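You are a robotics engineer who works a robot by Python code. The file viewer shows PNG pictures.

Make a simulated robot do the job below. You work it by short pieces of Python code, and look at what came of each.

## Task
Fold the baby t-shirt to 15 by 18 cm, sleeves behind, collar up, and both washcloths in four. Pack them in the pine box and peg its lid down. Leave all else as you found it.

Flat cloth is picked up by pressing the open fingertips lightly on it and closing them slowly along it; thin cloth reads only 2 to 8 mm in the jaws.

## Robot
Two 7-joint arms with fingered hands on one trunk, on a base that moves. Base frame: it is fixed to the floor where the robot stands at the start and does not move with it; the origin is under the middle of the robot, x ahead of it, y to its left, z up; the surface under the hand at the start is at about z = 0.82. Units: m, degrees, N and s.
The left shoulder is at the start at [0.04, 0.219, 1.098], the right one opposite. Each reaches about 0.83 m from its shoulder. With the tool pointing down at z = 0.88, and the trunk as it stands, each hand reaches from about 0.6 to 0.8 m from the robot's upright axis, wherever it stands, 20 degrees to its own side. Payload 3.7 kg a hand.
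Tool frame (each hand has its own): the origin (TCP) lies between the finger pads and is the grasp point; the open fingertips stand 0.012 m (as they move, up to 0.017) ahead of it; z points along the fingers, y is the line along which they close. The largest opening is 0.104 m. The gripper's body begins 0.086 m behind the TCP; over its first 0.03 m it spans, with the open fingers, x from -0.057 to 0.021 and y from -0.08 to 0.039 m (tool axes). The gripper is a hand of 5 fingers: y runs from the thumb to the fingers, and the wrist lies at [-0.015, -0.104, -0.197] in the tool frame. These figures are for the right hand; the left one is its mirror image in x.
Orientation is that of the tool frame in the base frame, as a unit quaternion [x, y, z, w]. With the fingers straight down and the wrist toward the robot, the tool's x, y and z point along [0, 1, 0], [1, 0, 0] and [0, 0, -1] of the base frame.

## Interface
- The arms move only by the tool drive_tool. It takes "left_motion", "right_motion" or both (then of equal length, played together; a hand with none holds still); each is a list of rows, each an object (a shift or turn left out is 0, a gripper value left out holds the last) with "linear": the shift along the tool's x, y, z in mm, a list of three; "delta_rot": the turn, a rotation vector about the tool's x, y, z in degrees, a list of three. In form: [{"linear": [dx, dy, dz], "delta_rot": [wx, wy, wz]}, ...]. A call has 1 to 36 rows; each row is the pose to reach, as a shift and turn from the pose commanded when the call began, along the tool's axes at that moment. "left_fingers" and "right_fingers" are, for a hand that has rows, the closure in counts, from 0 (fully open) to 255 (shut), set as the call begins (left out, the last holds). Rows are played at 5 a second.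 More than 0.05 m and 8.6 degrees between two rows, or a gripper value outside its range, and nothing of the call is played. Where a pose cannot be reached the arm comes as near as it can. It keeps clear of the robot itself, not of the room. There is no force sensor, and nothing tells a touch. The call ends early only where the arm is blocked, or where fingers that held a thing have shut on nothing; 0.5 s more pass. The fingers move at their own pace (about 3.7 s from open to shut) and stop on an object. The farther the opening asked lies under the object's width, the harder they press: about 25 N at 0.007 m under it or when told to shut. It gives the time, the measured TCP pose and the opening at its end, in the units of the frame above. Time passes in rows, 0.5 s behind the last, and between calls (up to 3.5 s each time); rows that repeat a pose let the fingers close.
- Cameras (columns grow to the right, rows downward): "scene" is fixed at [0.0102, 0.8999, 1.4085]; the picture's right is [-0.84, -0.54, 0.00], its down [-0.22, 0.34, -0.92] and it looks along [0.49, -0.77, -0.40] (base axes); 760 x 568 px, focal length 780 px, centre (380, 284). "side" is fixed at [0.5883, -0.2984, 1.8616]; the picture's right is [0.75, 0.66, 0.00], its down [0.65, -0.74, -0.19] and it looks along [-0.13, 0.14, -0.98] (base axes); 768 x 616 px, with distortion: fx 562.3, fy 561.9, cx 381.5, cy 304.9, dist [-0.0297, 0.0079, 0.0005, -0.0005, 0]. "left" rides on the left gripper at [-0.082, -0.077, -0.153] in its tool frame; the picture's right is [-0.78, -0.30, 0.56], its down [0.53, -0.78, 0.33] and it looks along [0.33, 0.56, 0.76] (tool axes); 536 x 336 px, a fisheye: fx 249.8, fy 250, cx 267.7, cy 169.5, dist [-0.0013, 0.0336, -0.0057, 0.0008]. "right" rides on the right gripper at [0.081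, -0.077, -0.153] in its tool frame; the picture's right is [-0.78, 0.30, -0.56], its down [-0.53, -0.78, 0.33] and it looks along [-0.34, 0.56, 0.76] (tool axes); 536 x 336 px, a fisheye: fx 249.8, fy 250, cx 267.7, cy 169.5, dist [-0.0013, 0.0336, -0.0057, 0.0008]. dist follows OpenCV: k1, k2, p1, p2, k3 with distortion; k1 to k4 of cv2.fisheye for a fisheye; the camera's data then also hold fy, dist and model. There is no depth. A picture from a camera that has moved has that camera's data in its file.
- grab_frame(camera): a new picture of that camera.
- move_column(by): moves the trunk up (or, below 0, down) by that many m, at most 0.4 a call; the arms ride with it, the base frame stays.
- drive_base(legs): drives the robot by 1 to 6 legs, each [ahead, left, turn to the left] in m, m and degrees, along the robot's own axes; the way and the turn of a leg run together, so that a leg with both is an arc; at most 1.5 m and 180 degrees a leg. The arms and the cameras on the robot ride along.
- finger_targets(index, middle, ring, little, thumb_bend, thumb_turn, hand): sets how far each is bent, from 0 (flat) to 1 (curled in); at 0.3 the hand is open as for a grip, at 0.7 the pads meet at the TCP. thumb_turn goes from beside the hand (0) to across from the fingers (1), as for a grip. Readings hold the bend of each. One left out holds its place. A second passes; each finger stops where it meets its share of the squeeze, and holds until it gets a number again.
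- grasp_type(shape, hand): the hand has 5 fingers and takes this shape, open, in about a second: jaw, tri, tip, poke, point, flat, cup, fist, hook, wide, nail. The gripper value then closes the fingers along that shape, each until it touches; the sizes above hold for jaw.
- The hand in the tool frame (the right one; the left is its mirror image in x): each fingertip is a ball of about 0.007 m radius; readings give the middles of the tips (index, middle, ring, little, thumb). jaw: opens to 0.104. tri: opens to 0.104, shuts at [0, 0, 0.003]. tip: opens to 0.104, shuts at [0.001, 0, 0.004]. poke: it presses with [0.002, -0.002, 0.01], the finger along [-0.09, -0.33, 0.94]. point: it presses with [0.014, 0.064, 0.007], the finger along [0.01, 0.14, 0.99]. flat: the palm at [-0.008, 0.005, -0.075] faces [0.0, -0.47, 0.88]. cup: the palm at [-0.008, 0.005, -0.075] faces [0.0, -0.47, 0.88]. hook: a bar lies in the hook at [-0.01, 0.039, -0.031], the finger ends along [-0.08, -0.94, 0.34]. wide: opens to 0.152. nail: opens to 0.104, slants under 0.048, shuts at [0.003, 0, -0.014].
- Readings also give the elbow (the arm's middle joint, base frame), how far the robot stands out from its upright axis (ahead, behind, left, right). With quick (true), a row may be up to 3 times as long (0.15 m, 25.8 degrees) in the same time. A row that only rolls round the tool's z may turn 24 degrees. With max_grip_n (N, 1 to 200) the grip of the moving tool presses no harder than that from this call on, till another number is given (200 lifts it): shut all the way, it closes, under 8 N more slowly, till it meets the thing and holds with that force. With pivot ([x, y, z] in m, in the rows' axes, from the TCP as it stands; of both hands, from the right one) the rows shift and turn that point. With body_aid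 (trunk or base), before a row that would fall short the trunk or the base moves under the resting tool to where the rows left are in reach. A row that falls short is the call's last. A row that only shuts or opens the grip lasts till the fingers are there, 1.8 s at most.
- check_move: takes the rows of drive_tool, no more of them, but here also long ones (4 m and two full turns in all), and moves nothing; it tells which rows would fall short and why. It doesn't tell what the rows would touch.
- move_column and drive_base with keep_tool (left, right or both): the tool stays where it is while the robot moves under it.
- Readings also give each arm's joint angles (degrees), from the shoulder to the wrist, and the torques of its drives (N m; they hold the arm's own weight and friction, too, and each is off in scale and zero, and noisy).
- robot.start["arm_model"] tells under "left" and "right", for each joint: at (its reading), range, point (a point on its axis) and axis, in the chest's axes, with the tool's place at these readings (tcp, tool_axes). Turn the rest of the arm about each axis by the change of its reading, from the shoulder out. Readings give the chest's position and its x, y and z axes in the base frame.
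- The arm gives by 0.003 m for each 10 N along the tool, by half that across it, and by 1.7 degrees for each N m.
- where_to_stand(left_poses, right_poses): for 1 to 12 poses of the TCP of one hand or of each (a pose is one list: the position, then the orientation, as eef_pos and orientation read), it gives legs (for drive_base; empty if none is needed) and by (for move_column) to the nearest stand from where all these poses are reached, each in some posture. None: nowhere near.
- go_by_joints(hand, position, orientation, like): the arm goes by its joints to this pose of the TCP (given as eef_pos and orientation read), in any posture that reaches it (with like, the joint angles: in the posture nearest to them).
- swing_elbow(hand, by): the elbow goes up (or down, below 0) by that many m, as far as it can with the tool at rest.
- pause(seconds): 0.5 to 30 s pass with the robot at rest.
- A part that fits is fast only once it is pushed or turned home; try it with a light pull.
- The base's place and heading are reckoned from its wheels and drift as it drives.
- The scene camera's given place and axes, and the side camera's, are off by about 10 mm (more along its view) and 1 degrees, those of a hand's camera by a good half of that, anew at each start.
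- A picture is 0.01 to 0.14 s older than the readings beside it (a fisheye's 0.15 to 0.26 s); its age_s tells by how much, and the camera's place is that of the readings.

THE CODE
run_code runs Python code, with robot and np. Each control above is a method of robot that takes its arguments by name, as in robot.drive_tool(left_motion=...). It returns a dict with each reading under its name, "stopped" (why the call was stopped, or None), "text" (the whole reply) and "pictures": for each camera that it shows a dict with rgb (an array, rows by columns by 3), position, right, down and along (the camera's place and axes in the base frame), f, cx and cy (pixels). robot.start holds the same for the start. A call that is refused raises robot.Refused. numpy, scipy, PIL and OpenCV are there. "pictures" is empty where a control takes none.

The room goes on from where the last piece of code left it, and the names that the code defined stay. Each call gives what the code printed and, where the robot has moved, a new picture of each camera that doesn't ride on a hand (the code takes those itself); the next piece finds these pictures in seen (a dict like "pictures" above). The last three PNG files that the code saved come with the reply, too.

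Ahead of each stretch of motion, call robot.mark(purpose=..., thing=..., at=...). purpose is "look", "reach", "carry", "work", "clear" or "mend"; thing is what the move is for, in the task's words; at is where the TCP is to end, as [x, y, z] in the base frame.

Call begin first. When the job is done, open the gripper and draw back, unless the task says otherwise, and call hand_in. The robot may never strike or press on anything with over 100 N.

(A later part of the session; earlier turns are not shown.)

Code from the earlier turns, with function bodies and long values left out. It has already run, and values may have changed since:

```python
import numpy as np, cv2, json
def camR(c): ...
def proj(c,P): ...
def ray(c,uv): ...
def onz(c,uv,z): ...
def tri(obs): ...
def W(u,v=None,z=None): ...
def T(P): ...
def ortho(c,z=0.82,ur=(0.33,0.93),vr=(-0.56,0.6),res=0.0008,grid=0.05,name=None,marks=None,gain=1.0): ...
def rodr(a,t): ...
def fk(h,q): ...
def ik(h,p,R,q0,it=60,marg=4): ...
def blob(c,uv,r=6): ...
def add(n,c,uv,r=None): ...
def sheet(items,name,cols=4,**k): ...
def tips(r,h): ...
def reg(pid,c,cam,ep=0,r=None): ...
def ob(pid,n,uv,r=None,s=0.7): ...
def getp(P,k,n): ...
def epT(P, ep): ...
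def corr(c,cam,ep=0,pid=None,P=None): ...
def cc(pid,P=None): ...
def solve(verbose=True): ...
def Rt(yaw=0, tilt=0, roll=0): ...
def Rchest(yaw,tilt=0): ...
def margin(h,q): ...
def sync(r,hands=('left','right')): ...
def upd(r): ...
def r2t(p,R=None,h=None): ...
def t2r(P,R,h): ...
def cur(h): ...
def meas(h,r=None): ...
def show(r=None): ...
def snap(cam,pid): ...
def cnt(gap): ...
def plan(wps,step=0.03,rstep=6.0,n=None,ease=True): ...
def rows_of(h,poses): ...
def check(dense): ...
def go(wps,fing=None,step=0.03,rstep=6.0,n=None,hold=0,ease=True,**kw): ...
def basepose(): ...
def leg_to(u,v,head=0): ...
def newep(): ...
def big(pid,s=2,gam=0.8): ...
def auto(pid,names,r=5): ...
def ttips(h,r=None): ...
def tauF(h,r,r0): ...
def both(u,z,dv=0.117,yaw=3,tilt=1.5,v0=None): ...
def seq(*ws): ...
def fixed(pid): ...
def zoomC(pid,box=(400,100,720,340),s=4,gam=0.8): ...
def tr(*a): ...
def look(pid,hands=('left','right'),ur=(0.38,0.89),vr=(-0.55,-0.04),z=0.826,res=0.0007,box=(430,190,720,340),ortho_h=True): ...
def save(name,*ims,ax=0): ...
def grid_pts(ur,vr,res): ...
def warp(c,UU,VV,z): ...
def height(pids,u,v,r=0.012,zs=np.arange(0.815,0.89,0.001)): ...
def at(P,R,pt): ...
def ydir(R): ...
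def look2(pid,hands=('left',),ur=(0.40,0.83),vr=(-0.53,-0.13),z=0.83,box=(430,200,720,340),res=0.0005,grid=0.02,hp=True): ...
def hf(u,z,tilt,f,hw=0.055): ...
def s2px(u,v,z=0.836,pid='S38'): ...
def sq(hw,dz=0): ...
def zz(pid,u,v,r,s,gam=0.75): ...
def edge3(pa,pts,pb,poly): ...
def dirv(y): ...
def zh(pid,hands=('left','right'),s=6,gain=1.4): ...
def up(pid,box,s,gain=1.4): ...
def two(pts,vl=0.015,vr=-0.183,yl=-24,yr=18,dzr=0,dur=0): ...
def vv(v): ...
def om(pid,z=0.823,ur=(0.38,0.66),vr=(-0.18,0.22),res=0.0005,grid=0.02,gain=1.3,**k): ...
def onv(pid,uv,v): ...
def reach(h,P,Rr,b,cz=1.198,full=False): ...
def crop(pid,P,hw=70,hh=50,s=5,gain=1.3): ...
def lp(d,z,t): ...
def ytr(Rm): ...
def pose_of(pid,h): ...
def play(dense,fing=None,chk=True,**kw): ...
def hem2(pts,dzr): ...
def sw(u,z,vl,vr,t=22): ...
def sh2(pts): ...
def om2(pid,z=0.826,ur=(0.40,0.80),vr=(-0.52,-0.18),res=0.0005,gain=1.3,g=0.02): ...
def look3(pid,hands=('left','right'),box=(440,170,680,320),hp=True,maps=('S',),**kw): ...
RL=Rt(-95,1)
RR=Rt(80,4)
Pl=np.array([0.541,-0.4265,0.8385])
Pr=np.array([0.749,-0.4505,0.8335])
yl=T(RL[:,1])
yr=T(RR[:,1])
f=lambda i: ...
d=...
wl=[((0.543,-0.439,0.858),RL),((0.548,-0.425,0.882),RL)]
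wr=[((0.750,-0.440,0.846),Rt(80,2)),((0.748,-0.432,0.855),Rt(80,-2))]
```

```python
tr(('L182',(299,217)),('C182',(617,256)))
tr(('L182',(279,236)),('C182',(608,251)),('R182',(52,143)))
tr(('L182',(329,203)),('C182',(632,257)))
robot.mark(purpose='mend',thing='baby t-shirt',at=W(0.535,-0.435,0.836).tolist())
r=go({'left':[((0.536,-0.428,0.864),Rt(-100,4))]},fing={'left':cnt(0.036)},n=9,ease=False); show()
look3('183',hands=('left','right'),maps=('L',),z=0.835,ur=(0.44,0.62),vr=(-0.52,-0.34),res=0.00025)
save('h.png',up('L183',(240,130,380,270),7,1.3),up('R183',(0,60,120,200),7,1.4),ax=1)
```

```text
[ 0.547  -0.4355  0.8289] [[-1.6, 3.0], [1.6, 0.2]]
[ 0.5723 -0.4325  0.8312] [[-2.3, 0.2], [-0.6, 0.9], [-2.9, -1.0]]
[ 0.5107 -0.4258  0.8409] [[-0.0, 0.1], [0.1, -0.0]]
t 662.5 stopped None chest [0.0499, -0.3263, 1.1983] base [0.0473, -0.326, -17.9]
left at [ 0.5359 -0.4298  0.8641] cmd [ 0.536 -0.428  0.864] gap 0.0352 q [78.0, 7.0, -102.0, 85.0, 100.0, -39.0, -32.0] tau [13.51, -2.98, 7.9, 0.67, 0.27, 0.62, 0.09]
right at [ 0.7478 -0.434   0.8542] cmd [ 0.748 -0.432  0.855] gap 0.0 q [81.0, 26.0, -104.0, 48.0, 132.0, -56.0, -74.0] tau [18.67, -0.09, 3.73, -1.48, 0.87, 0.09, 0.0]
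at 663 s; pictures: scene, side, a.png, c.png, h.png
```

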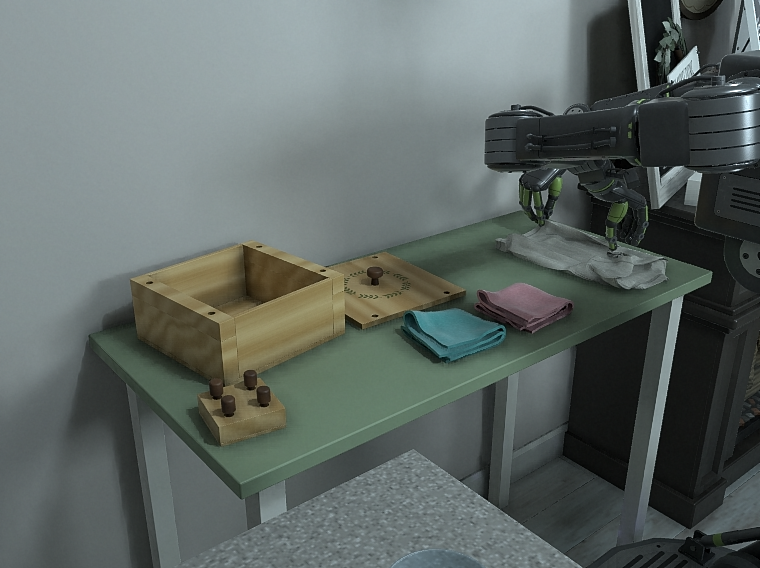

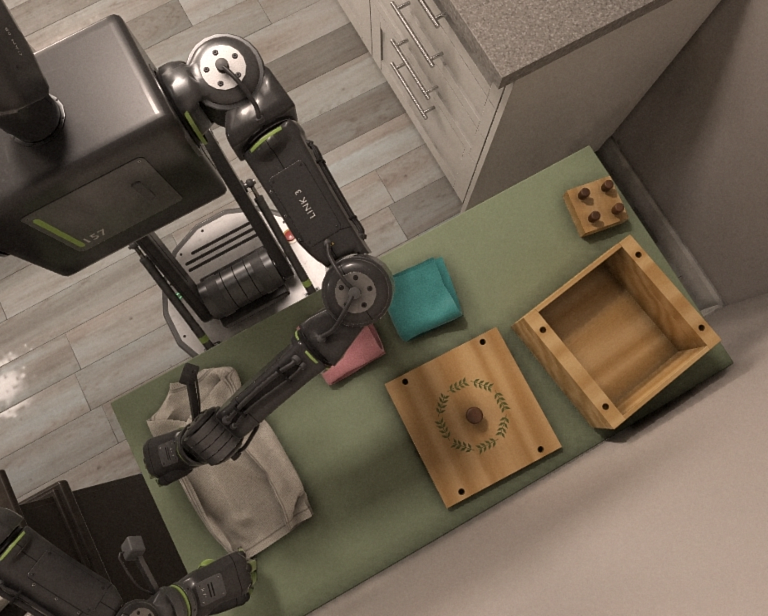

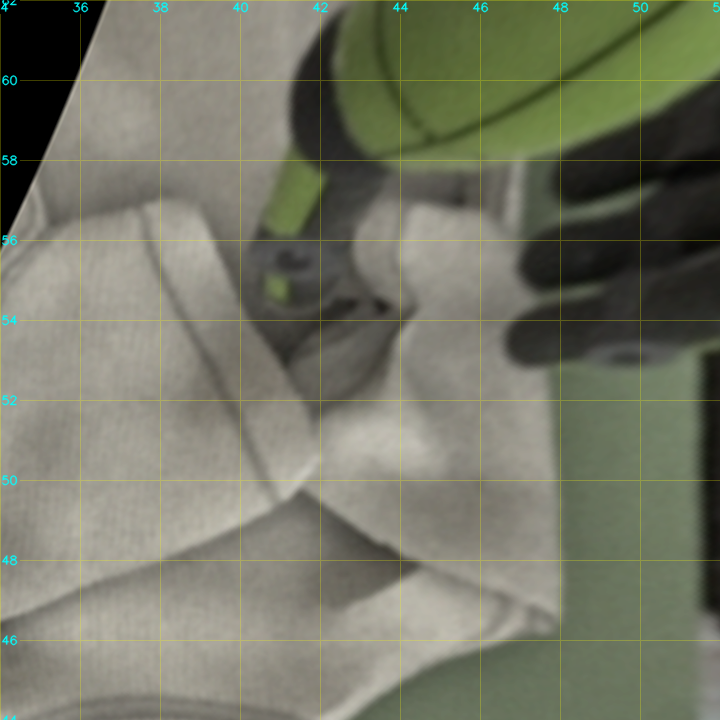

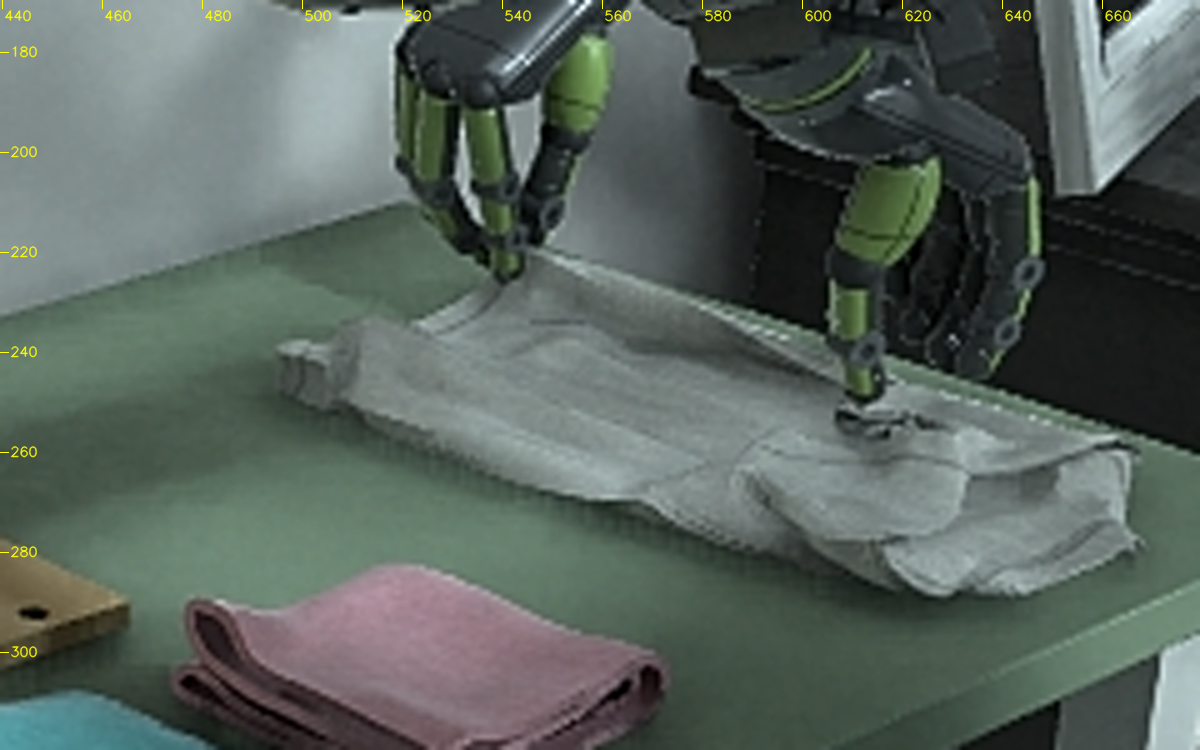

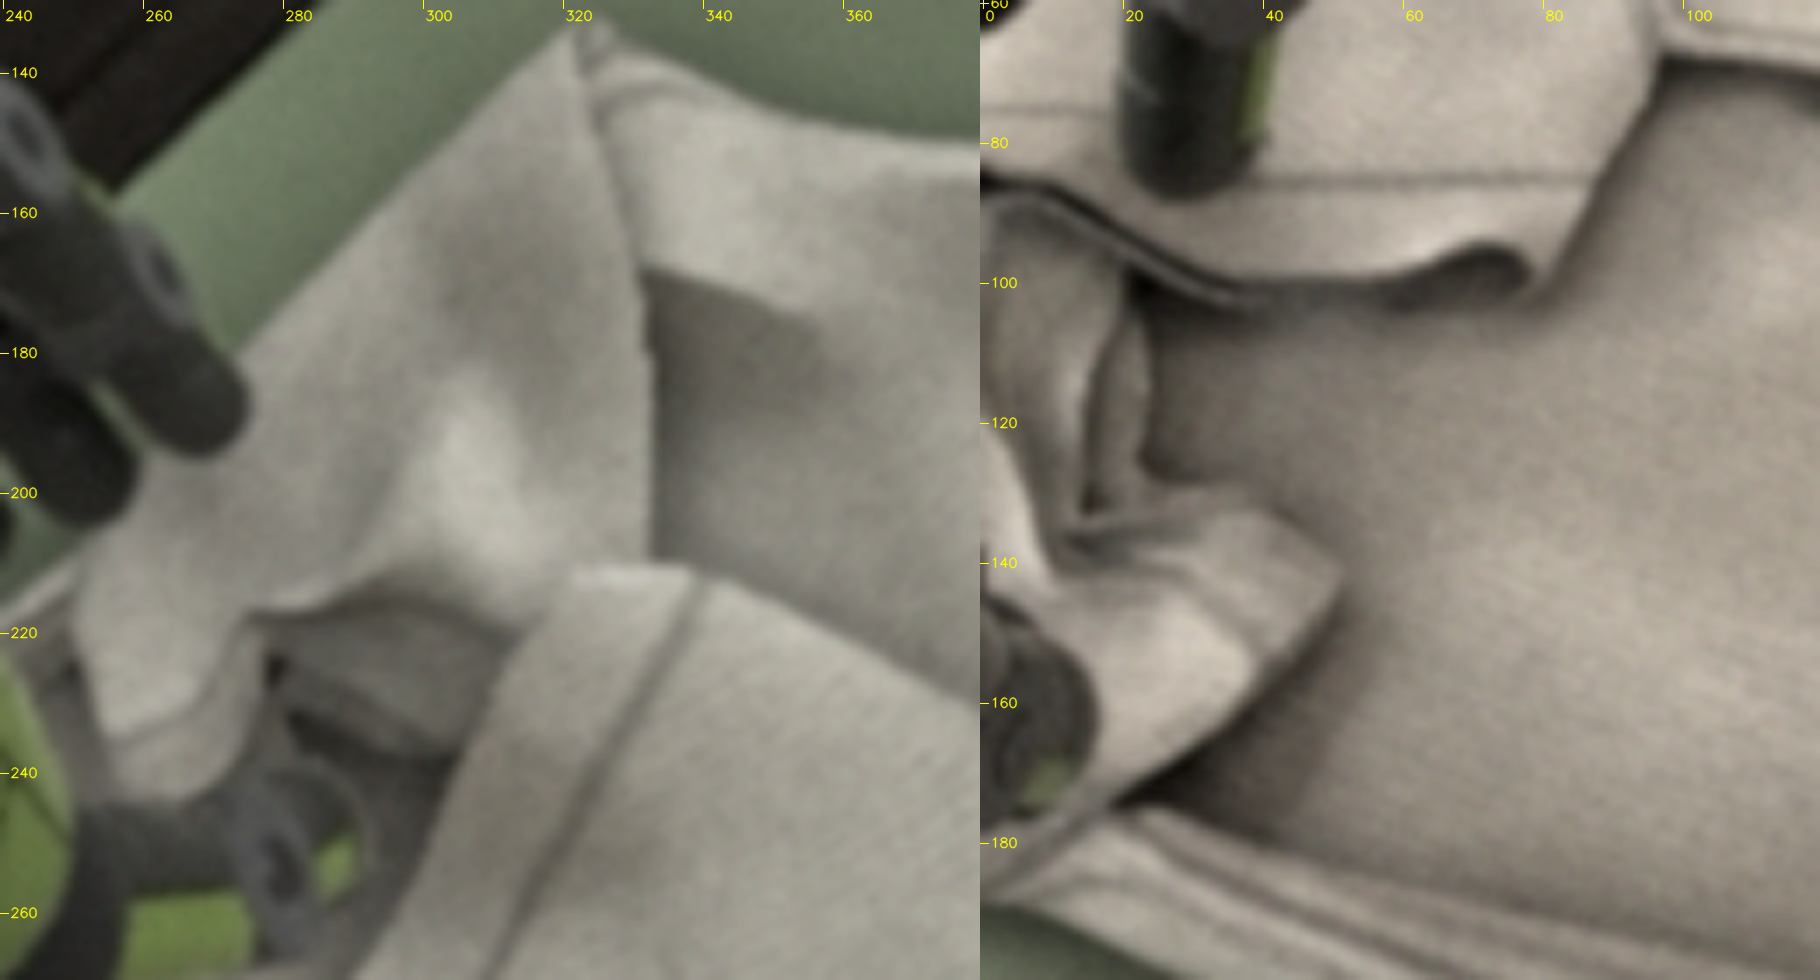

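```python
RL=Rt(-100,4)
thp=np.array([0.533,-0.419,0.8315])
def thl(g): return np.array([0,-(g/2+0.008),0.003])
P0,_=at(thp,RL,thl(0.035)); print(P0)
r=go({'left':[(P0+[0,0,0.012],RL),(P0,RL)]},step=0.012); print(meas('left'),ttips('left'))
snap('left','L184')
save('h.png',up('L184',(240,130,380,270),7,1.3))
```

```text
[ 0.5286 -0.4438  0.8363]
[ 0.5283 -0.4461  0.8374] [[ 0.518  -0.4688  0.8351]
 [ 0.5344 -0.4729  0.8354]
 [ 0.5514 -0.4765  0.8399]
 [ 0.565  -0.4792  0.8517]
 [ 0.5333 -0.4211  0.8324]]
at 664 s; pictures: scene, side, h.png
```

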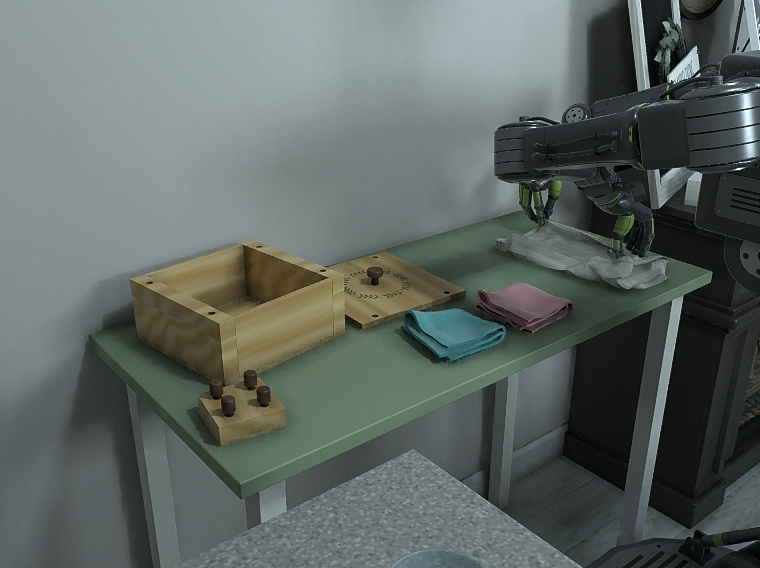

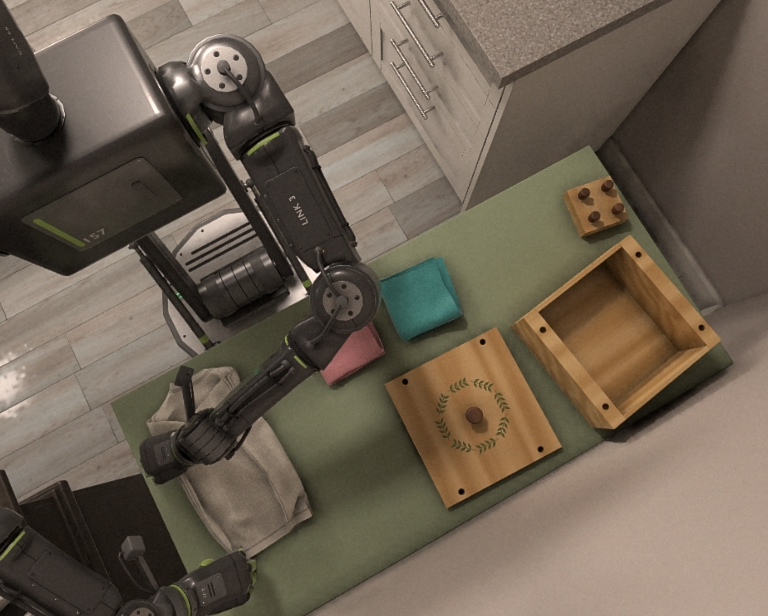

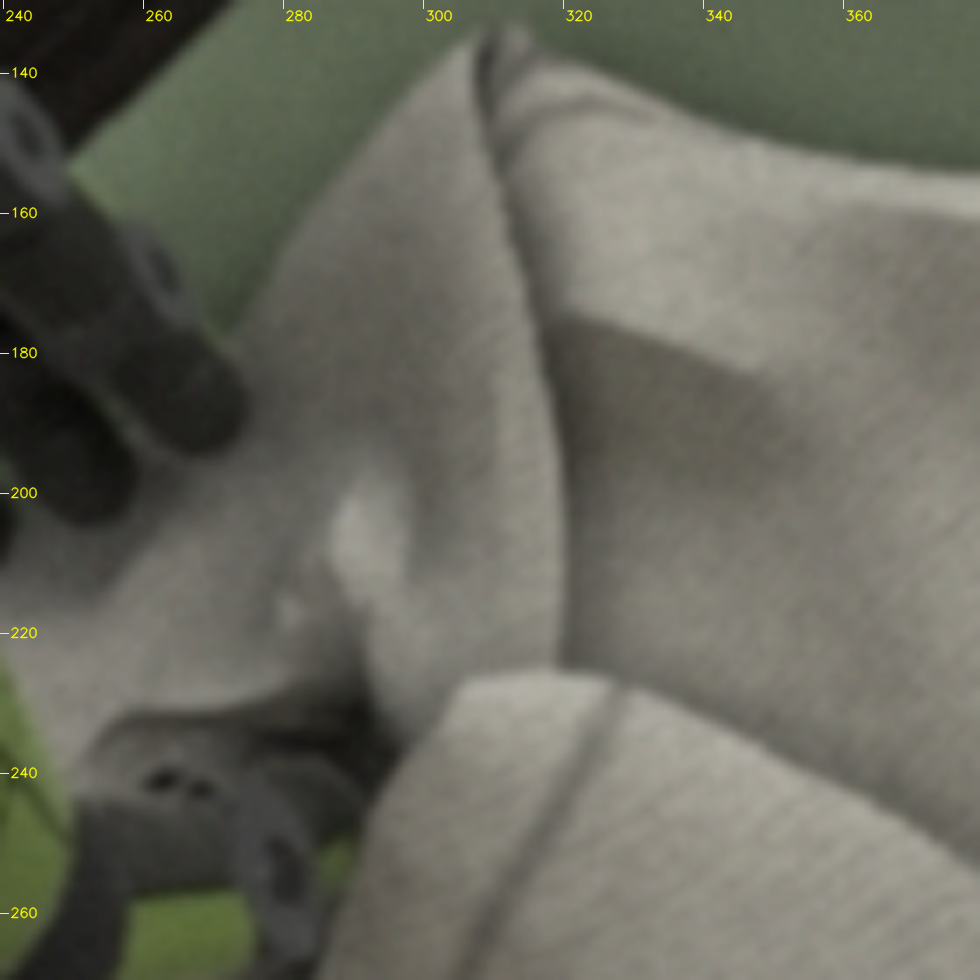

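```python
d={'left':[at(thp+[0,0,0.0005],RL,thl(max(0,0.035-0.0056*(i+1)))) for i in range(9)]}
r=play(d,fing={'left':255}); print(meas('left'),ttips('left'))
snap('left','L185')
P=cur('left')[0]
r=go({'left':[(P+[0.002,-0.002,0.016],RL),(P+[0.005,0.002,0.034],Rt(-100,0))]},step=0.012); show()
look3('186',maps=('S',))
save('h.png',up('L185',(240,130,380,270),6,1.3),up('L186',(240,130,380,270),6,1.3),ax=1)
```

```text
[ 0.532  -0.4301  0.838 ] [[ 0.5246 -0.4336  0.8332]
 [ 0.537  -0.435   0.8332]
 [ 0.5596 -0.4353  0.8371]
 [ 0.5745 -0.4382  0.8504]
 [ 0.5334 -0.4192  0.8331]]
t 667.9 stopped None chest [0.0499, -0.3263, 1.1986] base [0.0473, -0.326, -17.9]
left at [ 0.5356 -0.4272  0.8695] cmd [ 0.5367 -0.4247  0.8696] gap 0.0 q [81.0, 5.0, -103.0, 84.0, 99.0, -42.0, -28.0] tau [14.11, -2.98, 7.7, 0.8, 0.13, 0.65, 0.16]
right at [ 0.7478 -0.434   0.8542] cmd [ 0.748 -0.432  0.855] gap 0.0 q [81.0, 26.0, -104.0, 48.0, 132.0, -56.0, -74.0] tau [18.76, -0.08, 3.57, -1.39, 0.85, 0.09, -0.03]
at 668 s; pictures: scene, side, a.png, c.png, h.png
```

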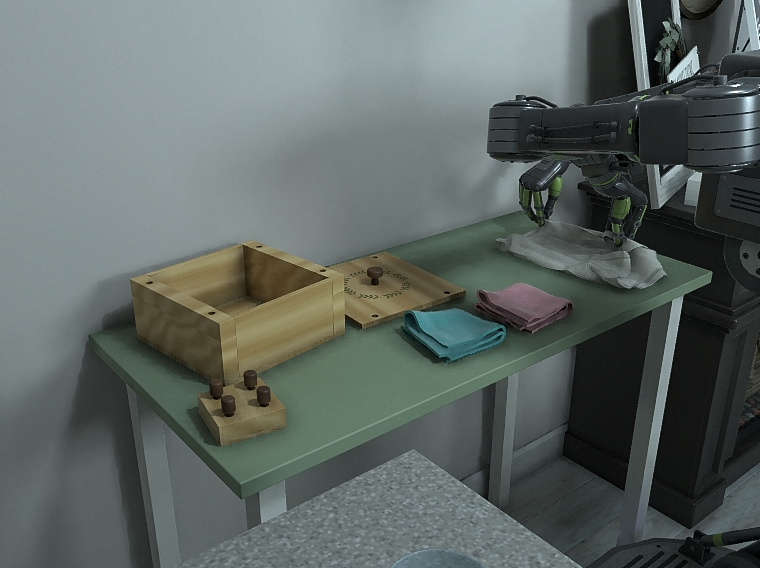

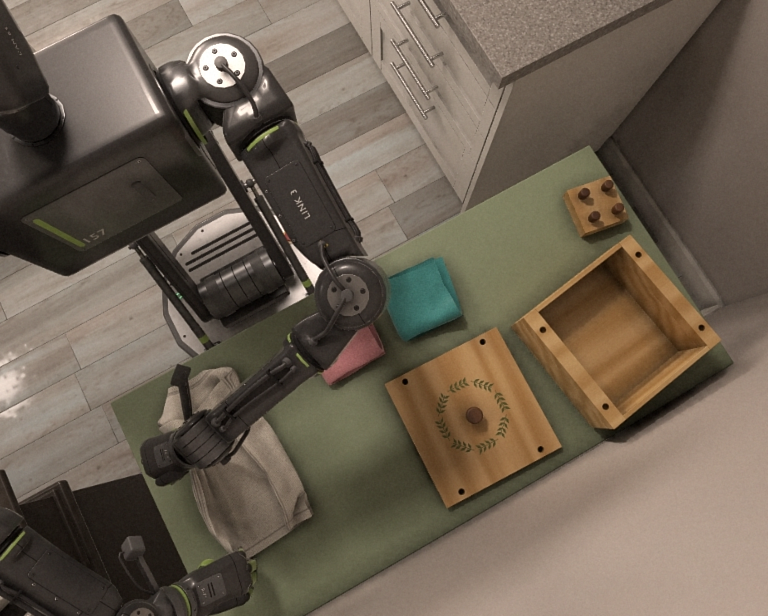

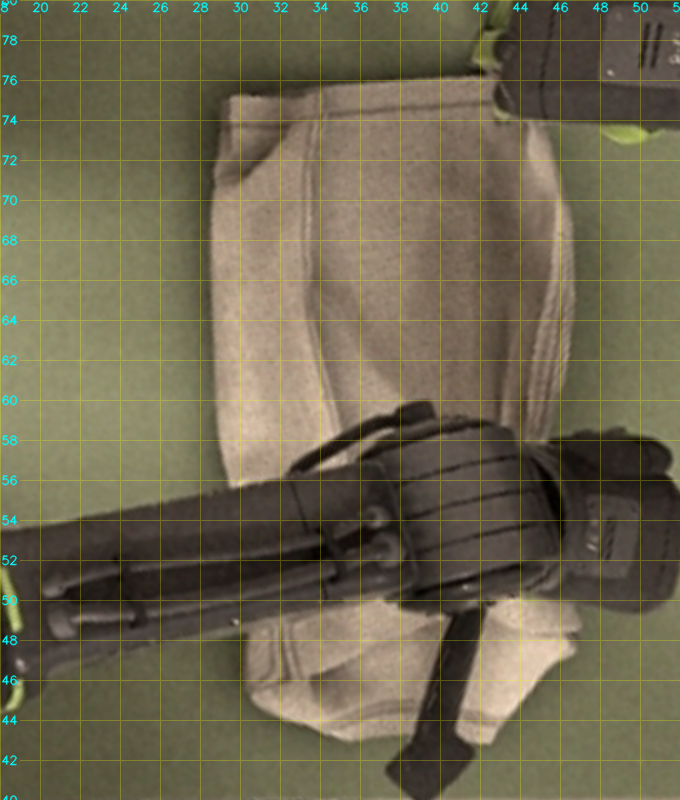

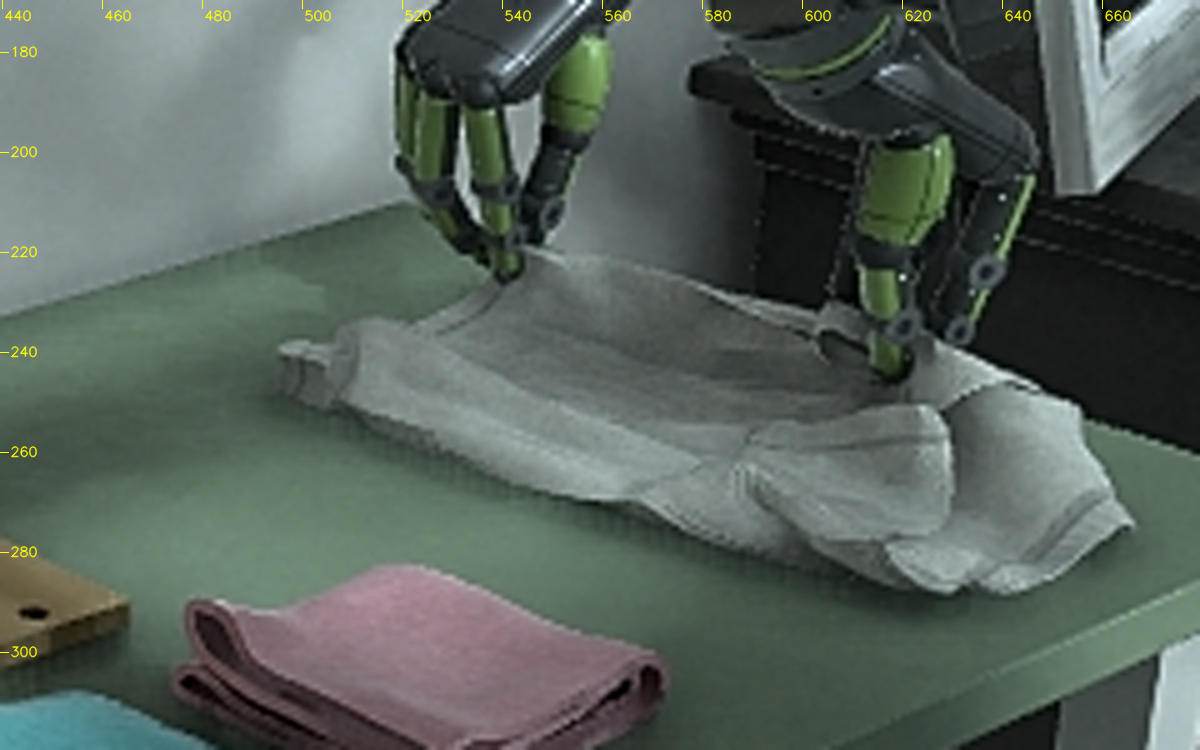

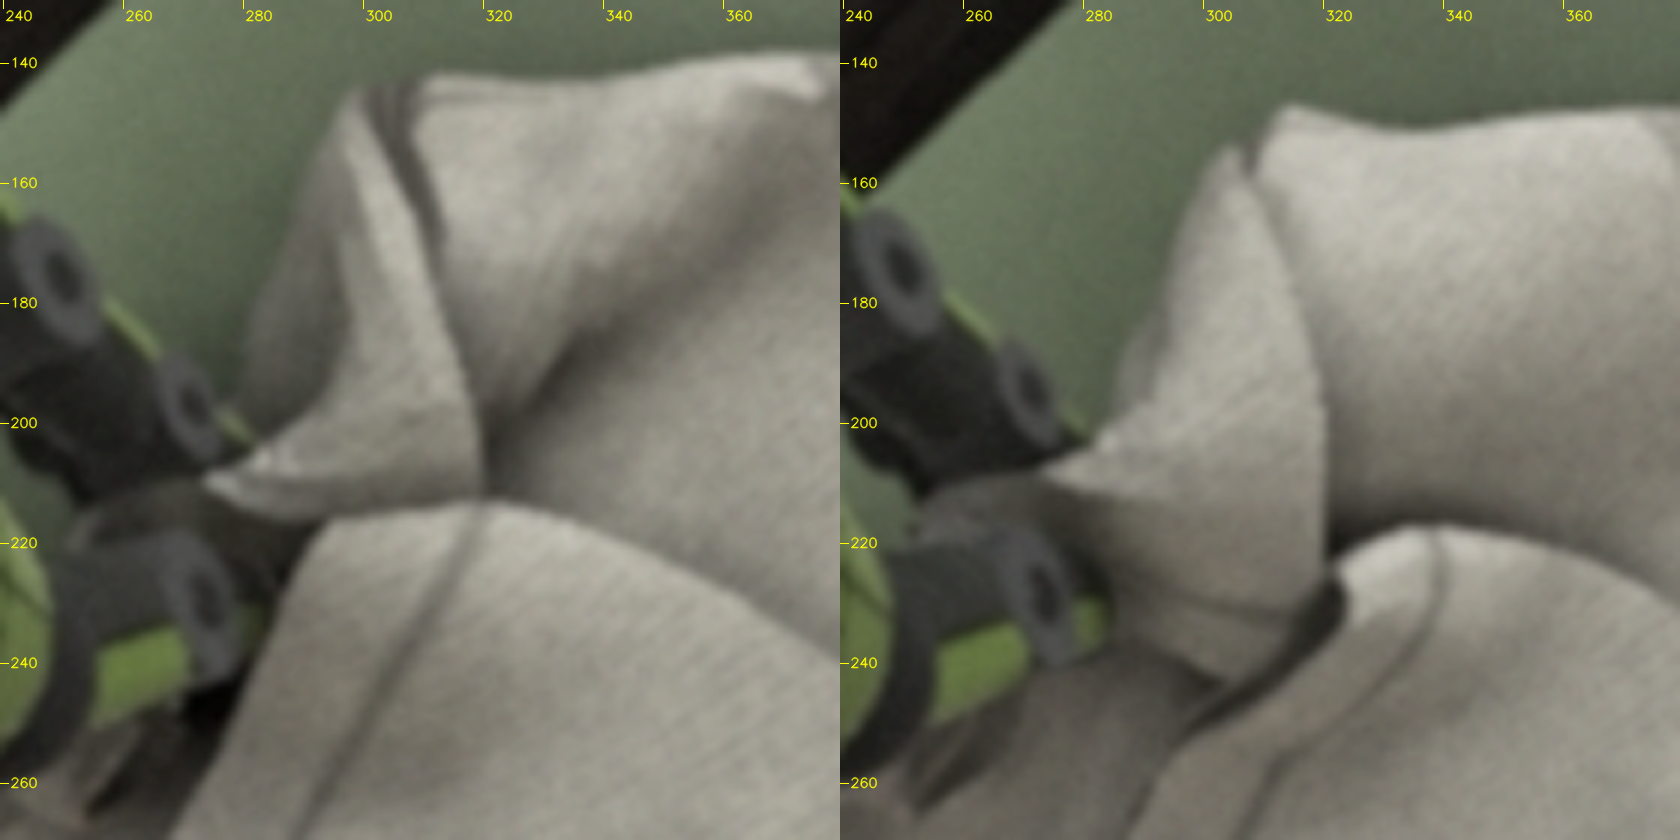

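```python
robot.mark(purpose='work',thing='baby t-shirt',at=W(0.537,-0.397,0.862).tolist())
wl=[((0.539,-0.424,0.884),Rt(-100,0)),((0.539,-0.408,0.880),Rt(-98,0)),((0.537,-0.396,0.864),Rt(-96,0))]
wr=[((0.748,-0.426,0.857),Rt(80,-4)),((0.747,-0.415,0.855),Rt(80,-8)),((0.746,-0.404,0.849),Rt(80,-13))]
r=go({'left':wl,'right':wr},step=0.01); show()
look3('187',maps=('S',))
```

```text
t 669.9 stopped None chest [0.0505, -0.3258, 1.1984] base [0.0473, -0.326, -17.9]
left at [ 0.5367 -0.3981  0.8644] cmd [ 0.537 -0.396  0.864] gap 0.0 q [82.0, 10.0, -105.0, 90.0, 96.0, -39.0, -23.0] tau [13.74, -1.76, 7.81, 0.48, 0.13, 0.58, 0.13]
right at [ 0.746  -0.4058  0.8485] cmd [ 0.746 -0.404  0.849] gap 0.0 q [84.0, 18.0, -111.0, 47.0, 124.0, -56.0, -62.0] tau [18.83, -0.11, 3.36, -1.78, 0.6, 0.23, -0.03]
at 670 s; pictures: scene, side, a.png, c.png, h.png
```

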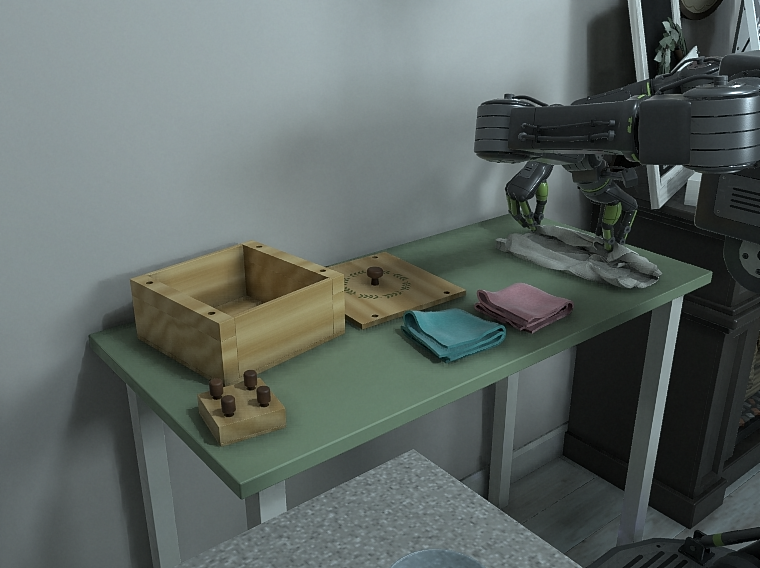

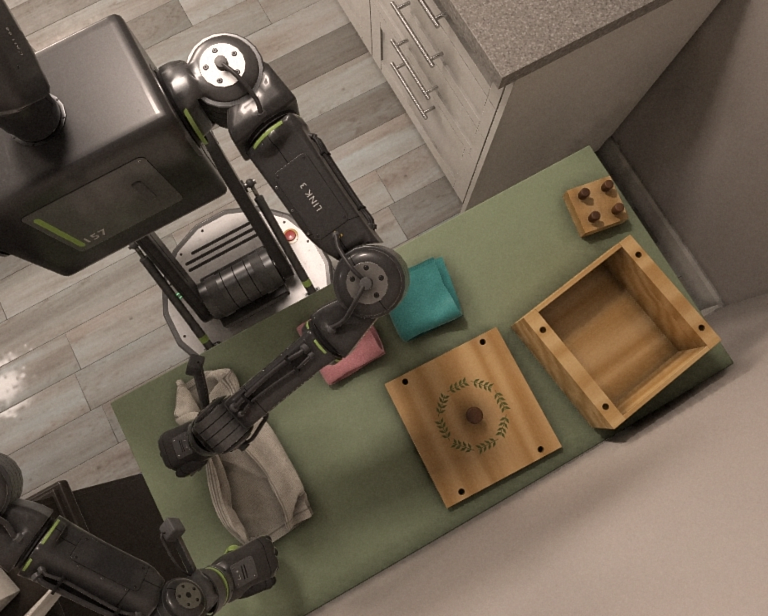

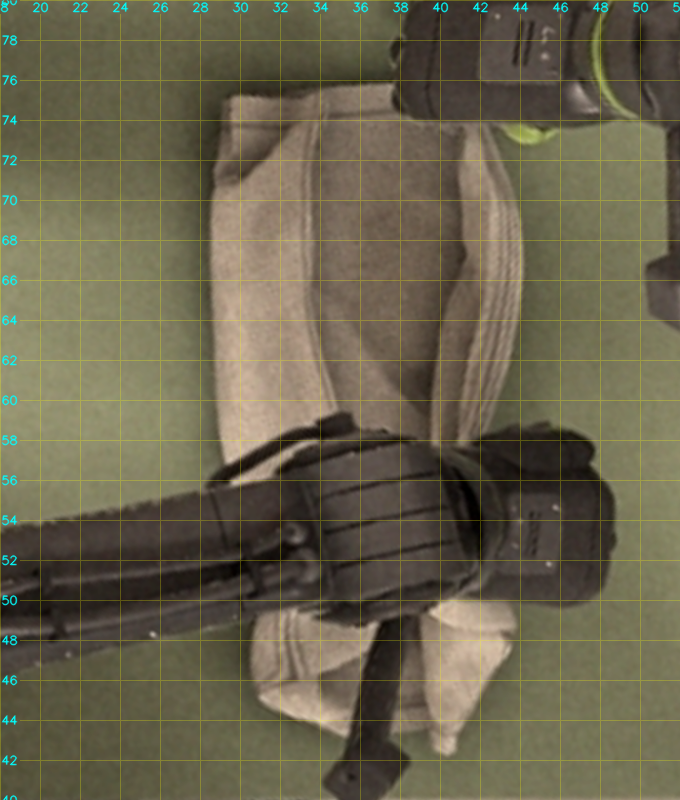

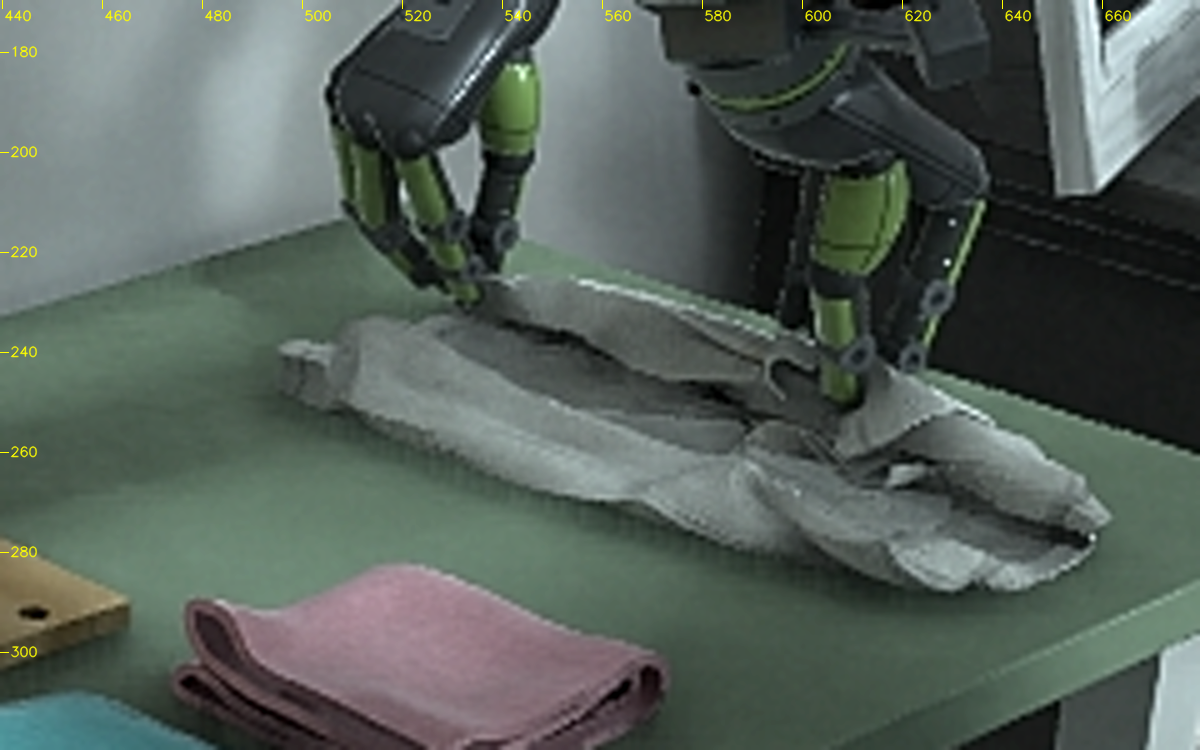

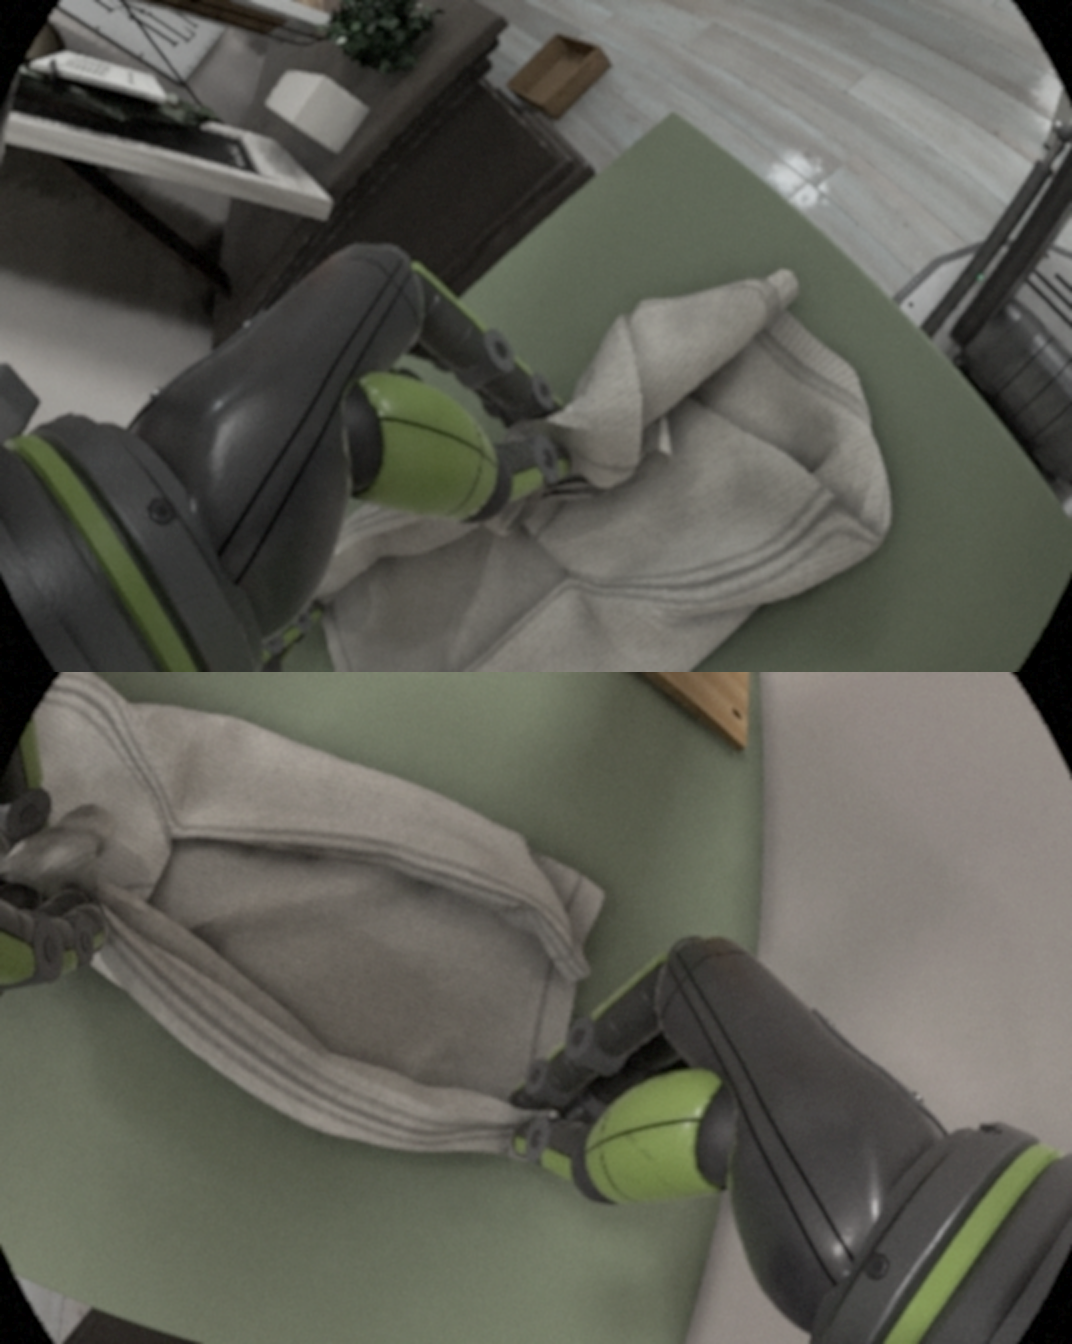

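```python
robot.mark(purpose='mend',thing='baby t-shirt',at=W(0.532,-0.45,0.845).tolist())
wl=[((0.536,-0.414,0.868),Rt(-98,0)),((0.533,-0.432,0.856),Rt(-100,2)),((0.531,-0.438,0.842),Rt(-100,2))]
wr=[((0.747,-0.415,0.854),Rt(80,-8)),((0.748,-0.426,0.855),Rt(80,-4)),((0.749,-0.432,0.853),Rt(80,-2))]
r=go({'left':wl,'right':wr},step=0.012); 
look3('188',maps=('S',))
```

```text
at 672 s; pictures: scene, side, a.png, c.png, h.png
```

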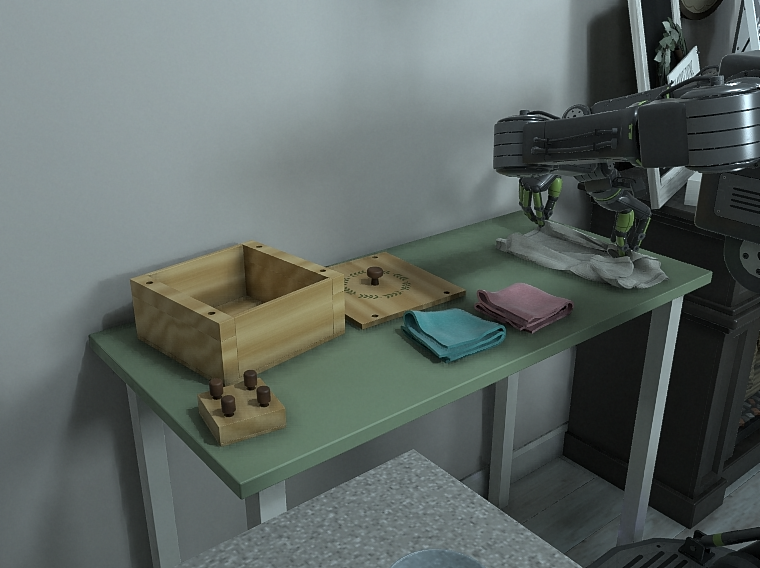

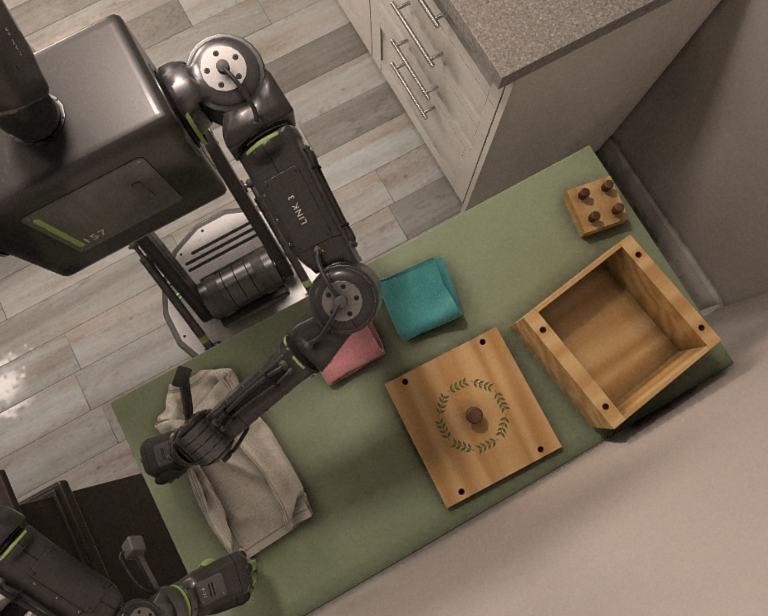

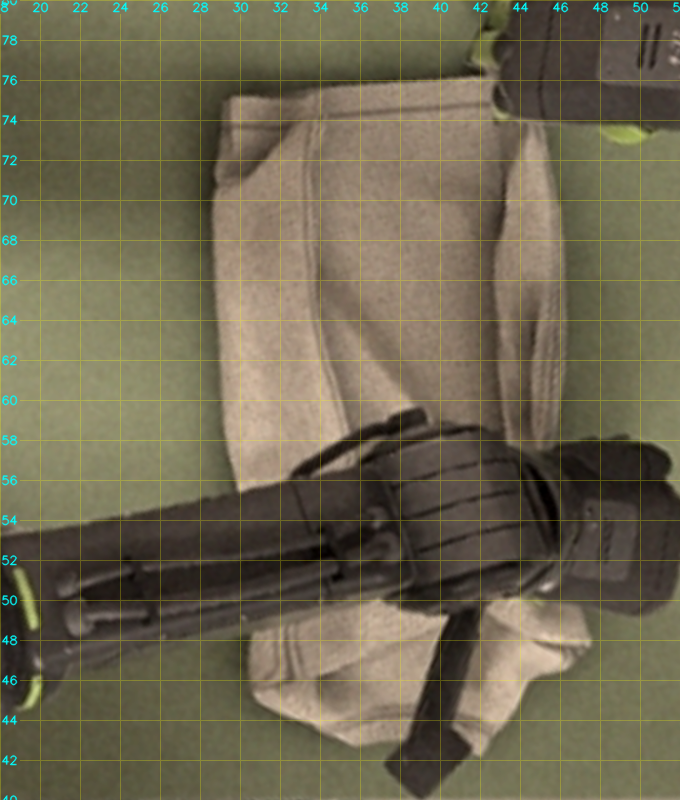

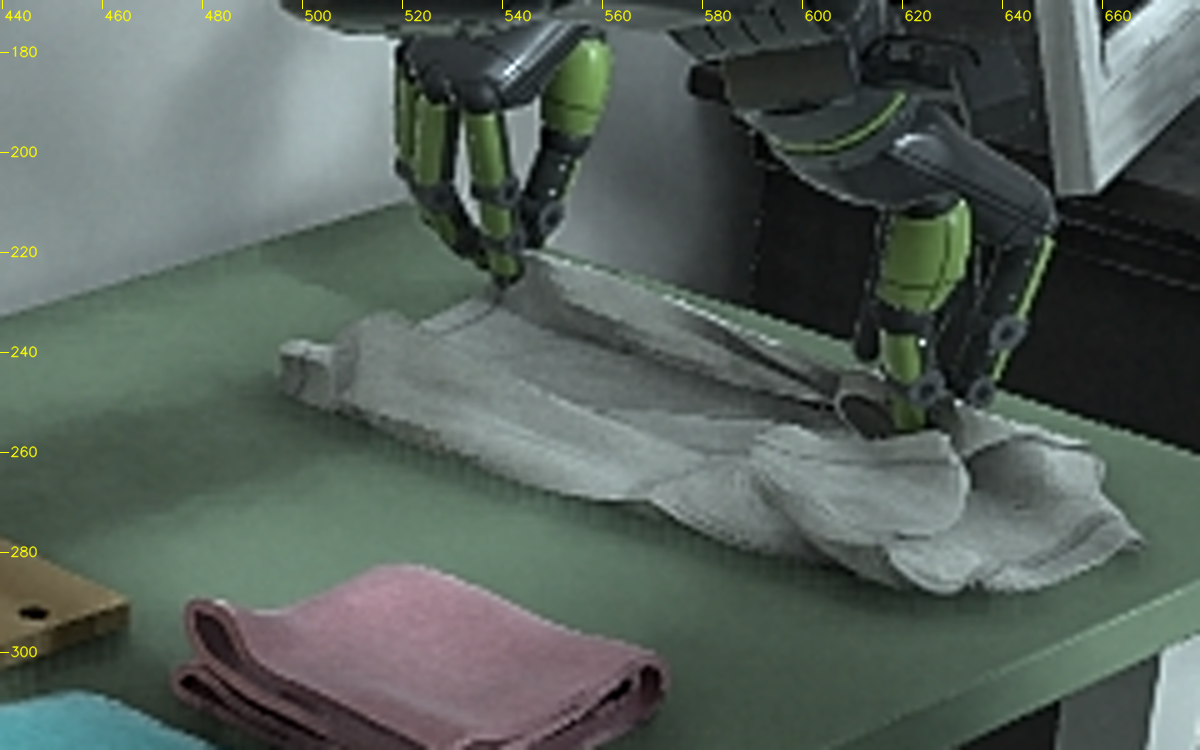

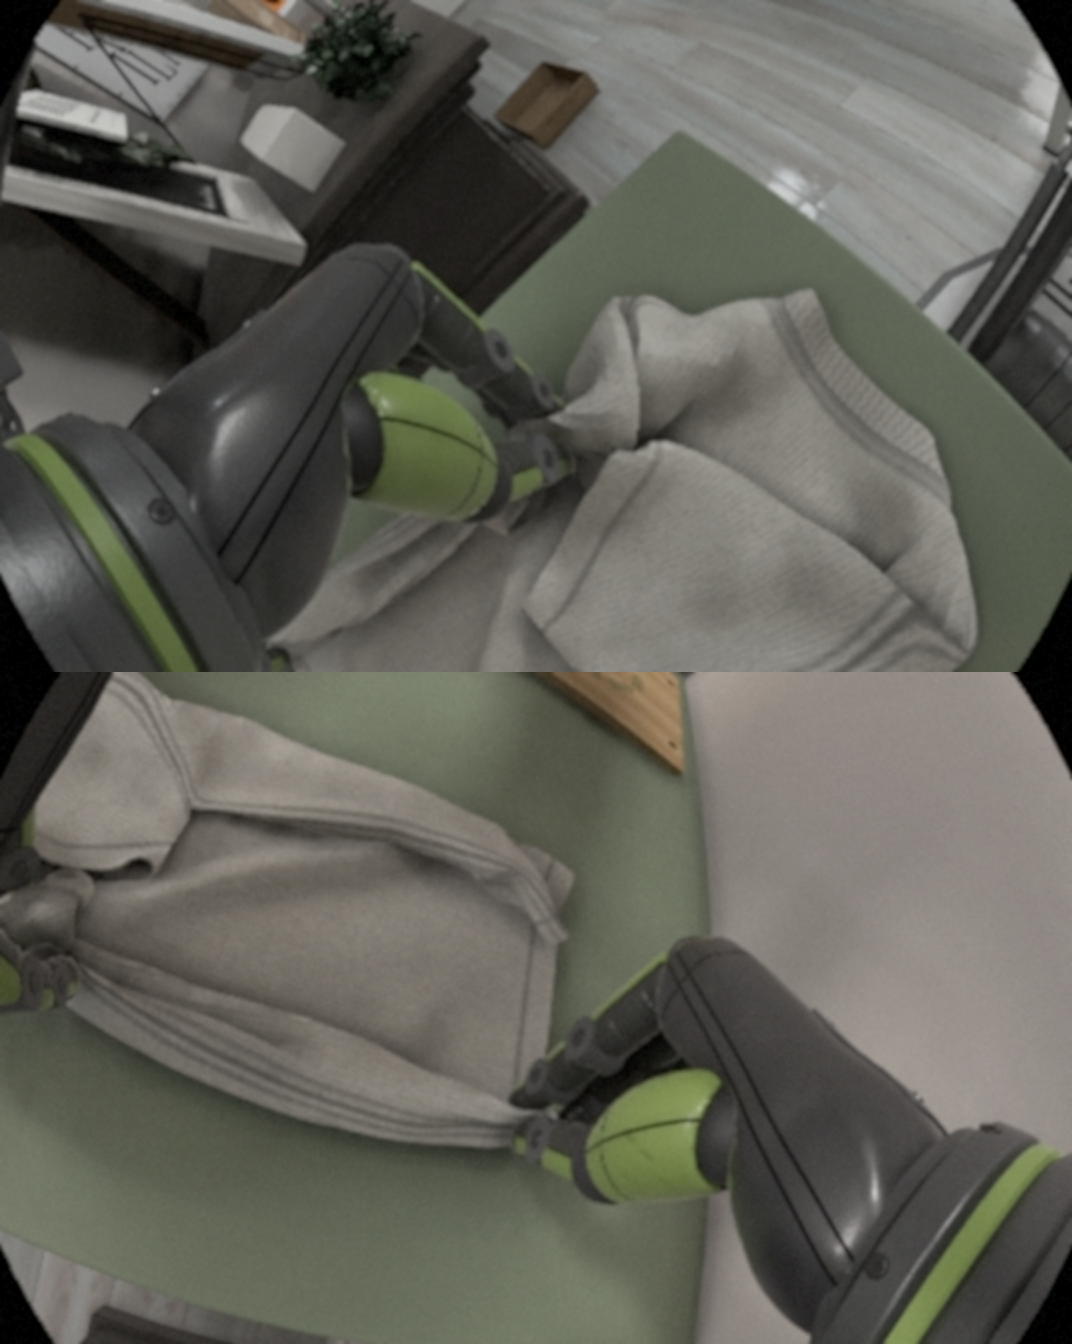

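```python
R1=Rt(-100,-6)
d={'left':[(np.array([0.531,-0.438,0.840]),Rt(-100,-2))]+[(np.array([0.531,-0.438,0.8385]),R1)]*3+[(np.array([0.531-0.0003*i,-0.438-0.0016*i,0.8385]),R1) for i in range(1,8)]}
r=play(d,fing={'left':cnt(0.036)}); print(ttips('left')); snap('left','L189')
r=go({'left':[((0.529,-0.449,0.855),R1),((0.535,-0.43,0.878),Rt(-100,0))]},step=0.016)
look3('190',maps=('L',),z=0.838,ur=(0.42,0.62),vr=(-0.52,-0.32),res=0.00025)
```

```text
[[ 0.519  -0.4692  0.8324]
 [ 0.5362 -0.471   0.8342]
 [ 0.5519 -0.4717  0.8369]
 [ 0.5681 -0.4777  0.8487]
 [ 0.5315 -0.4336  0.8372]]
at 676 s; pictures: scene, side, a.png, c.png, h.png
```

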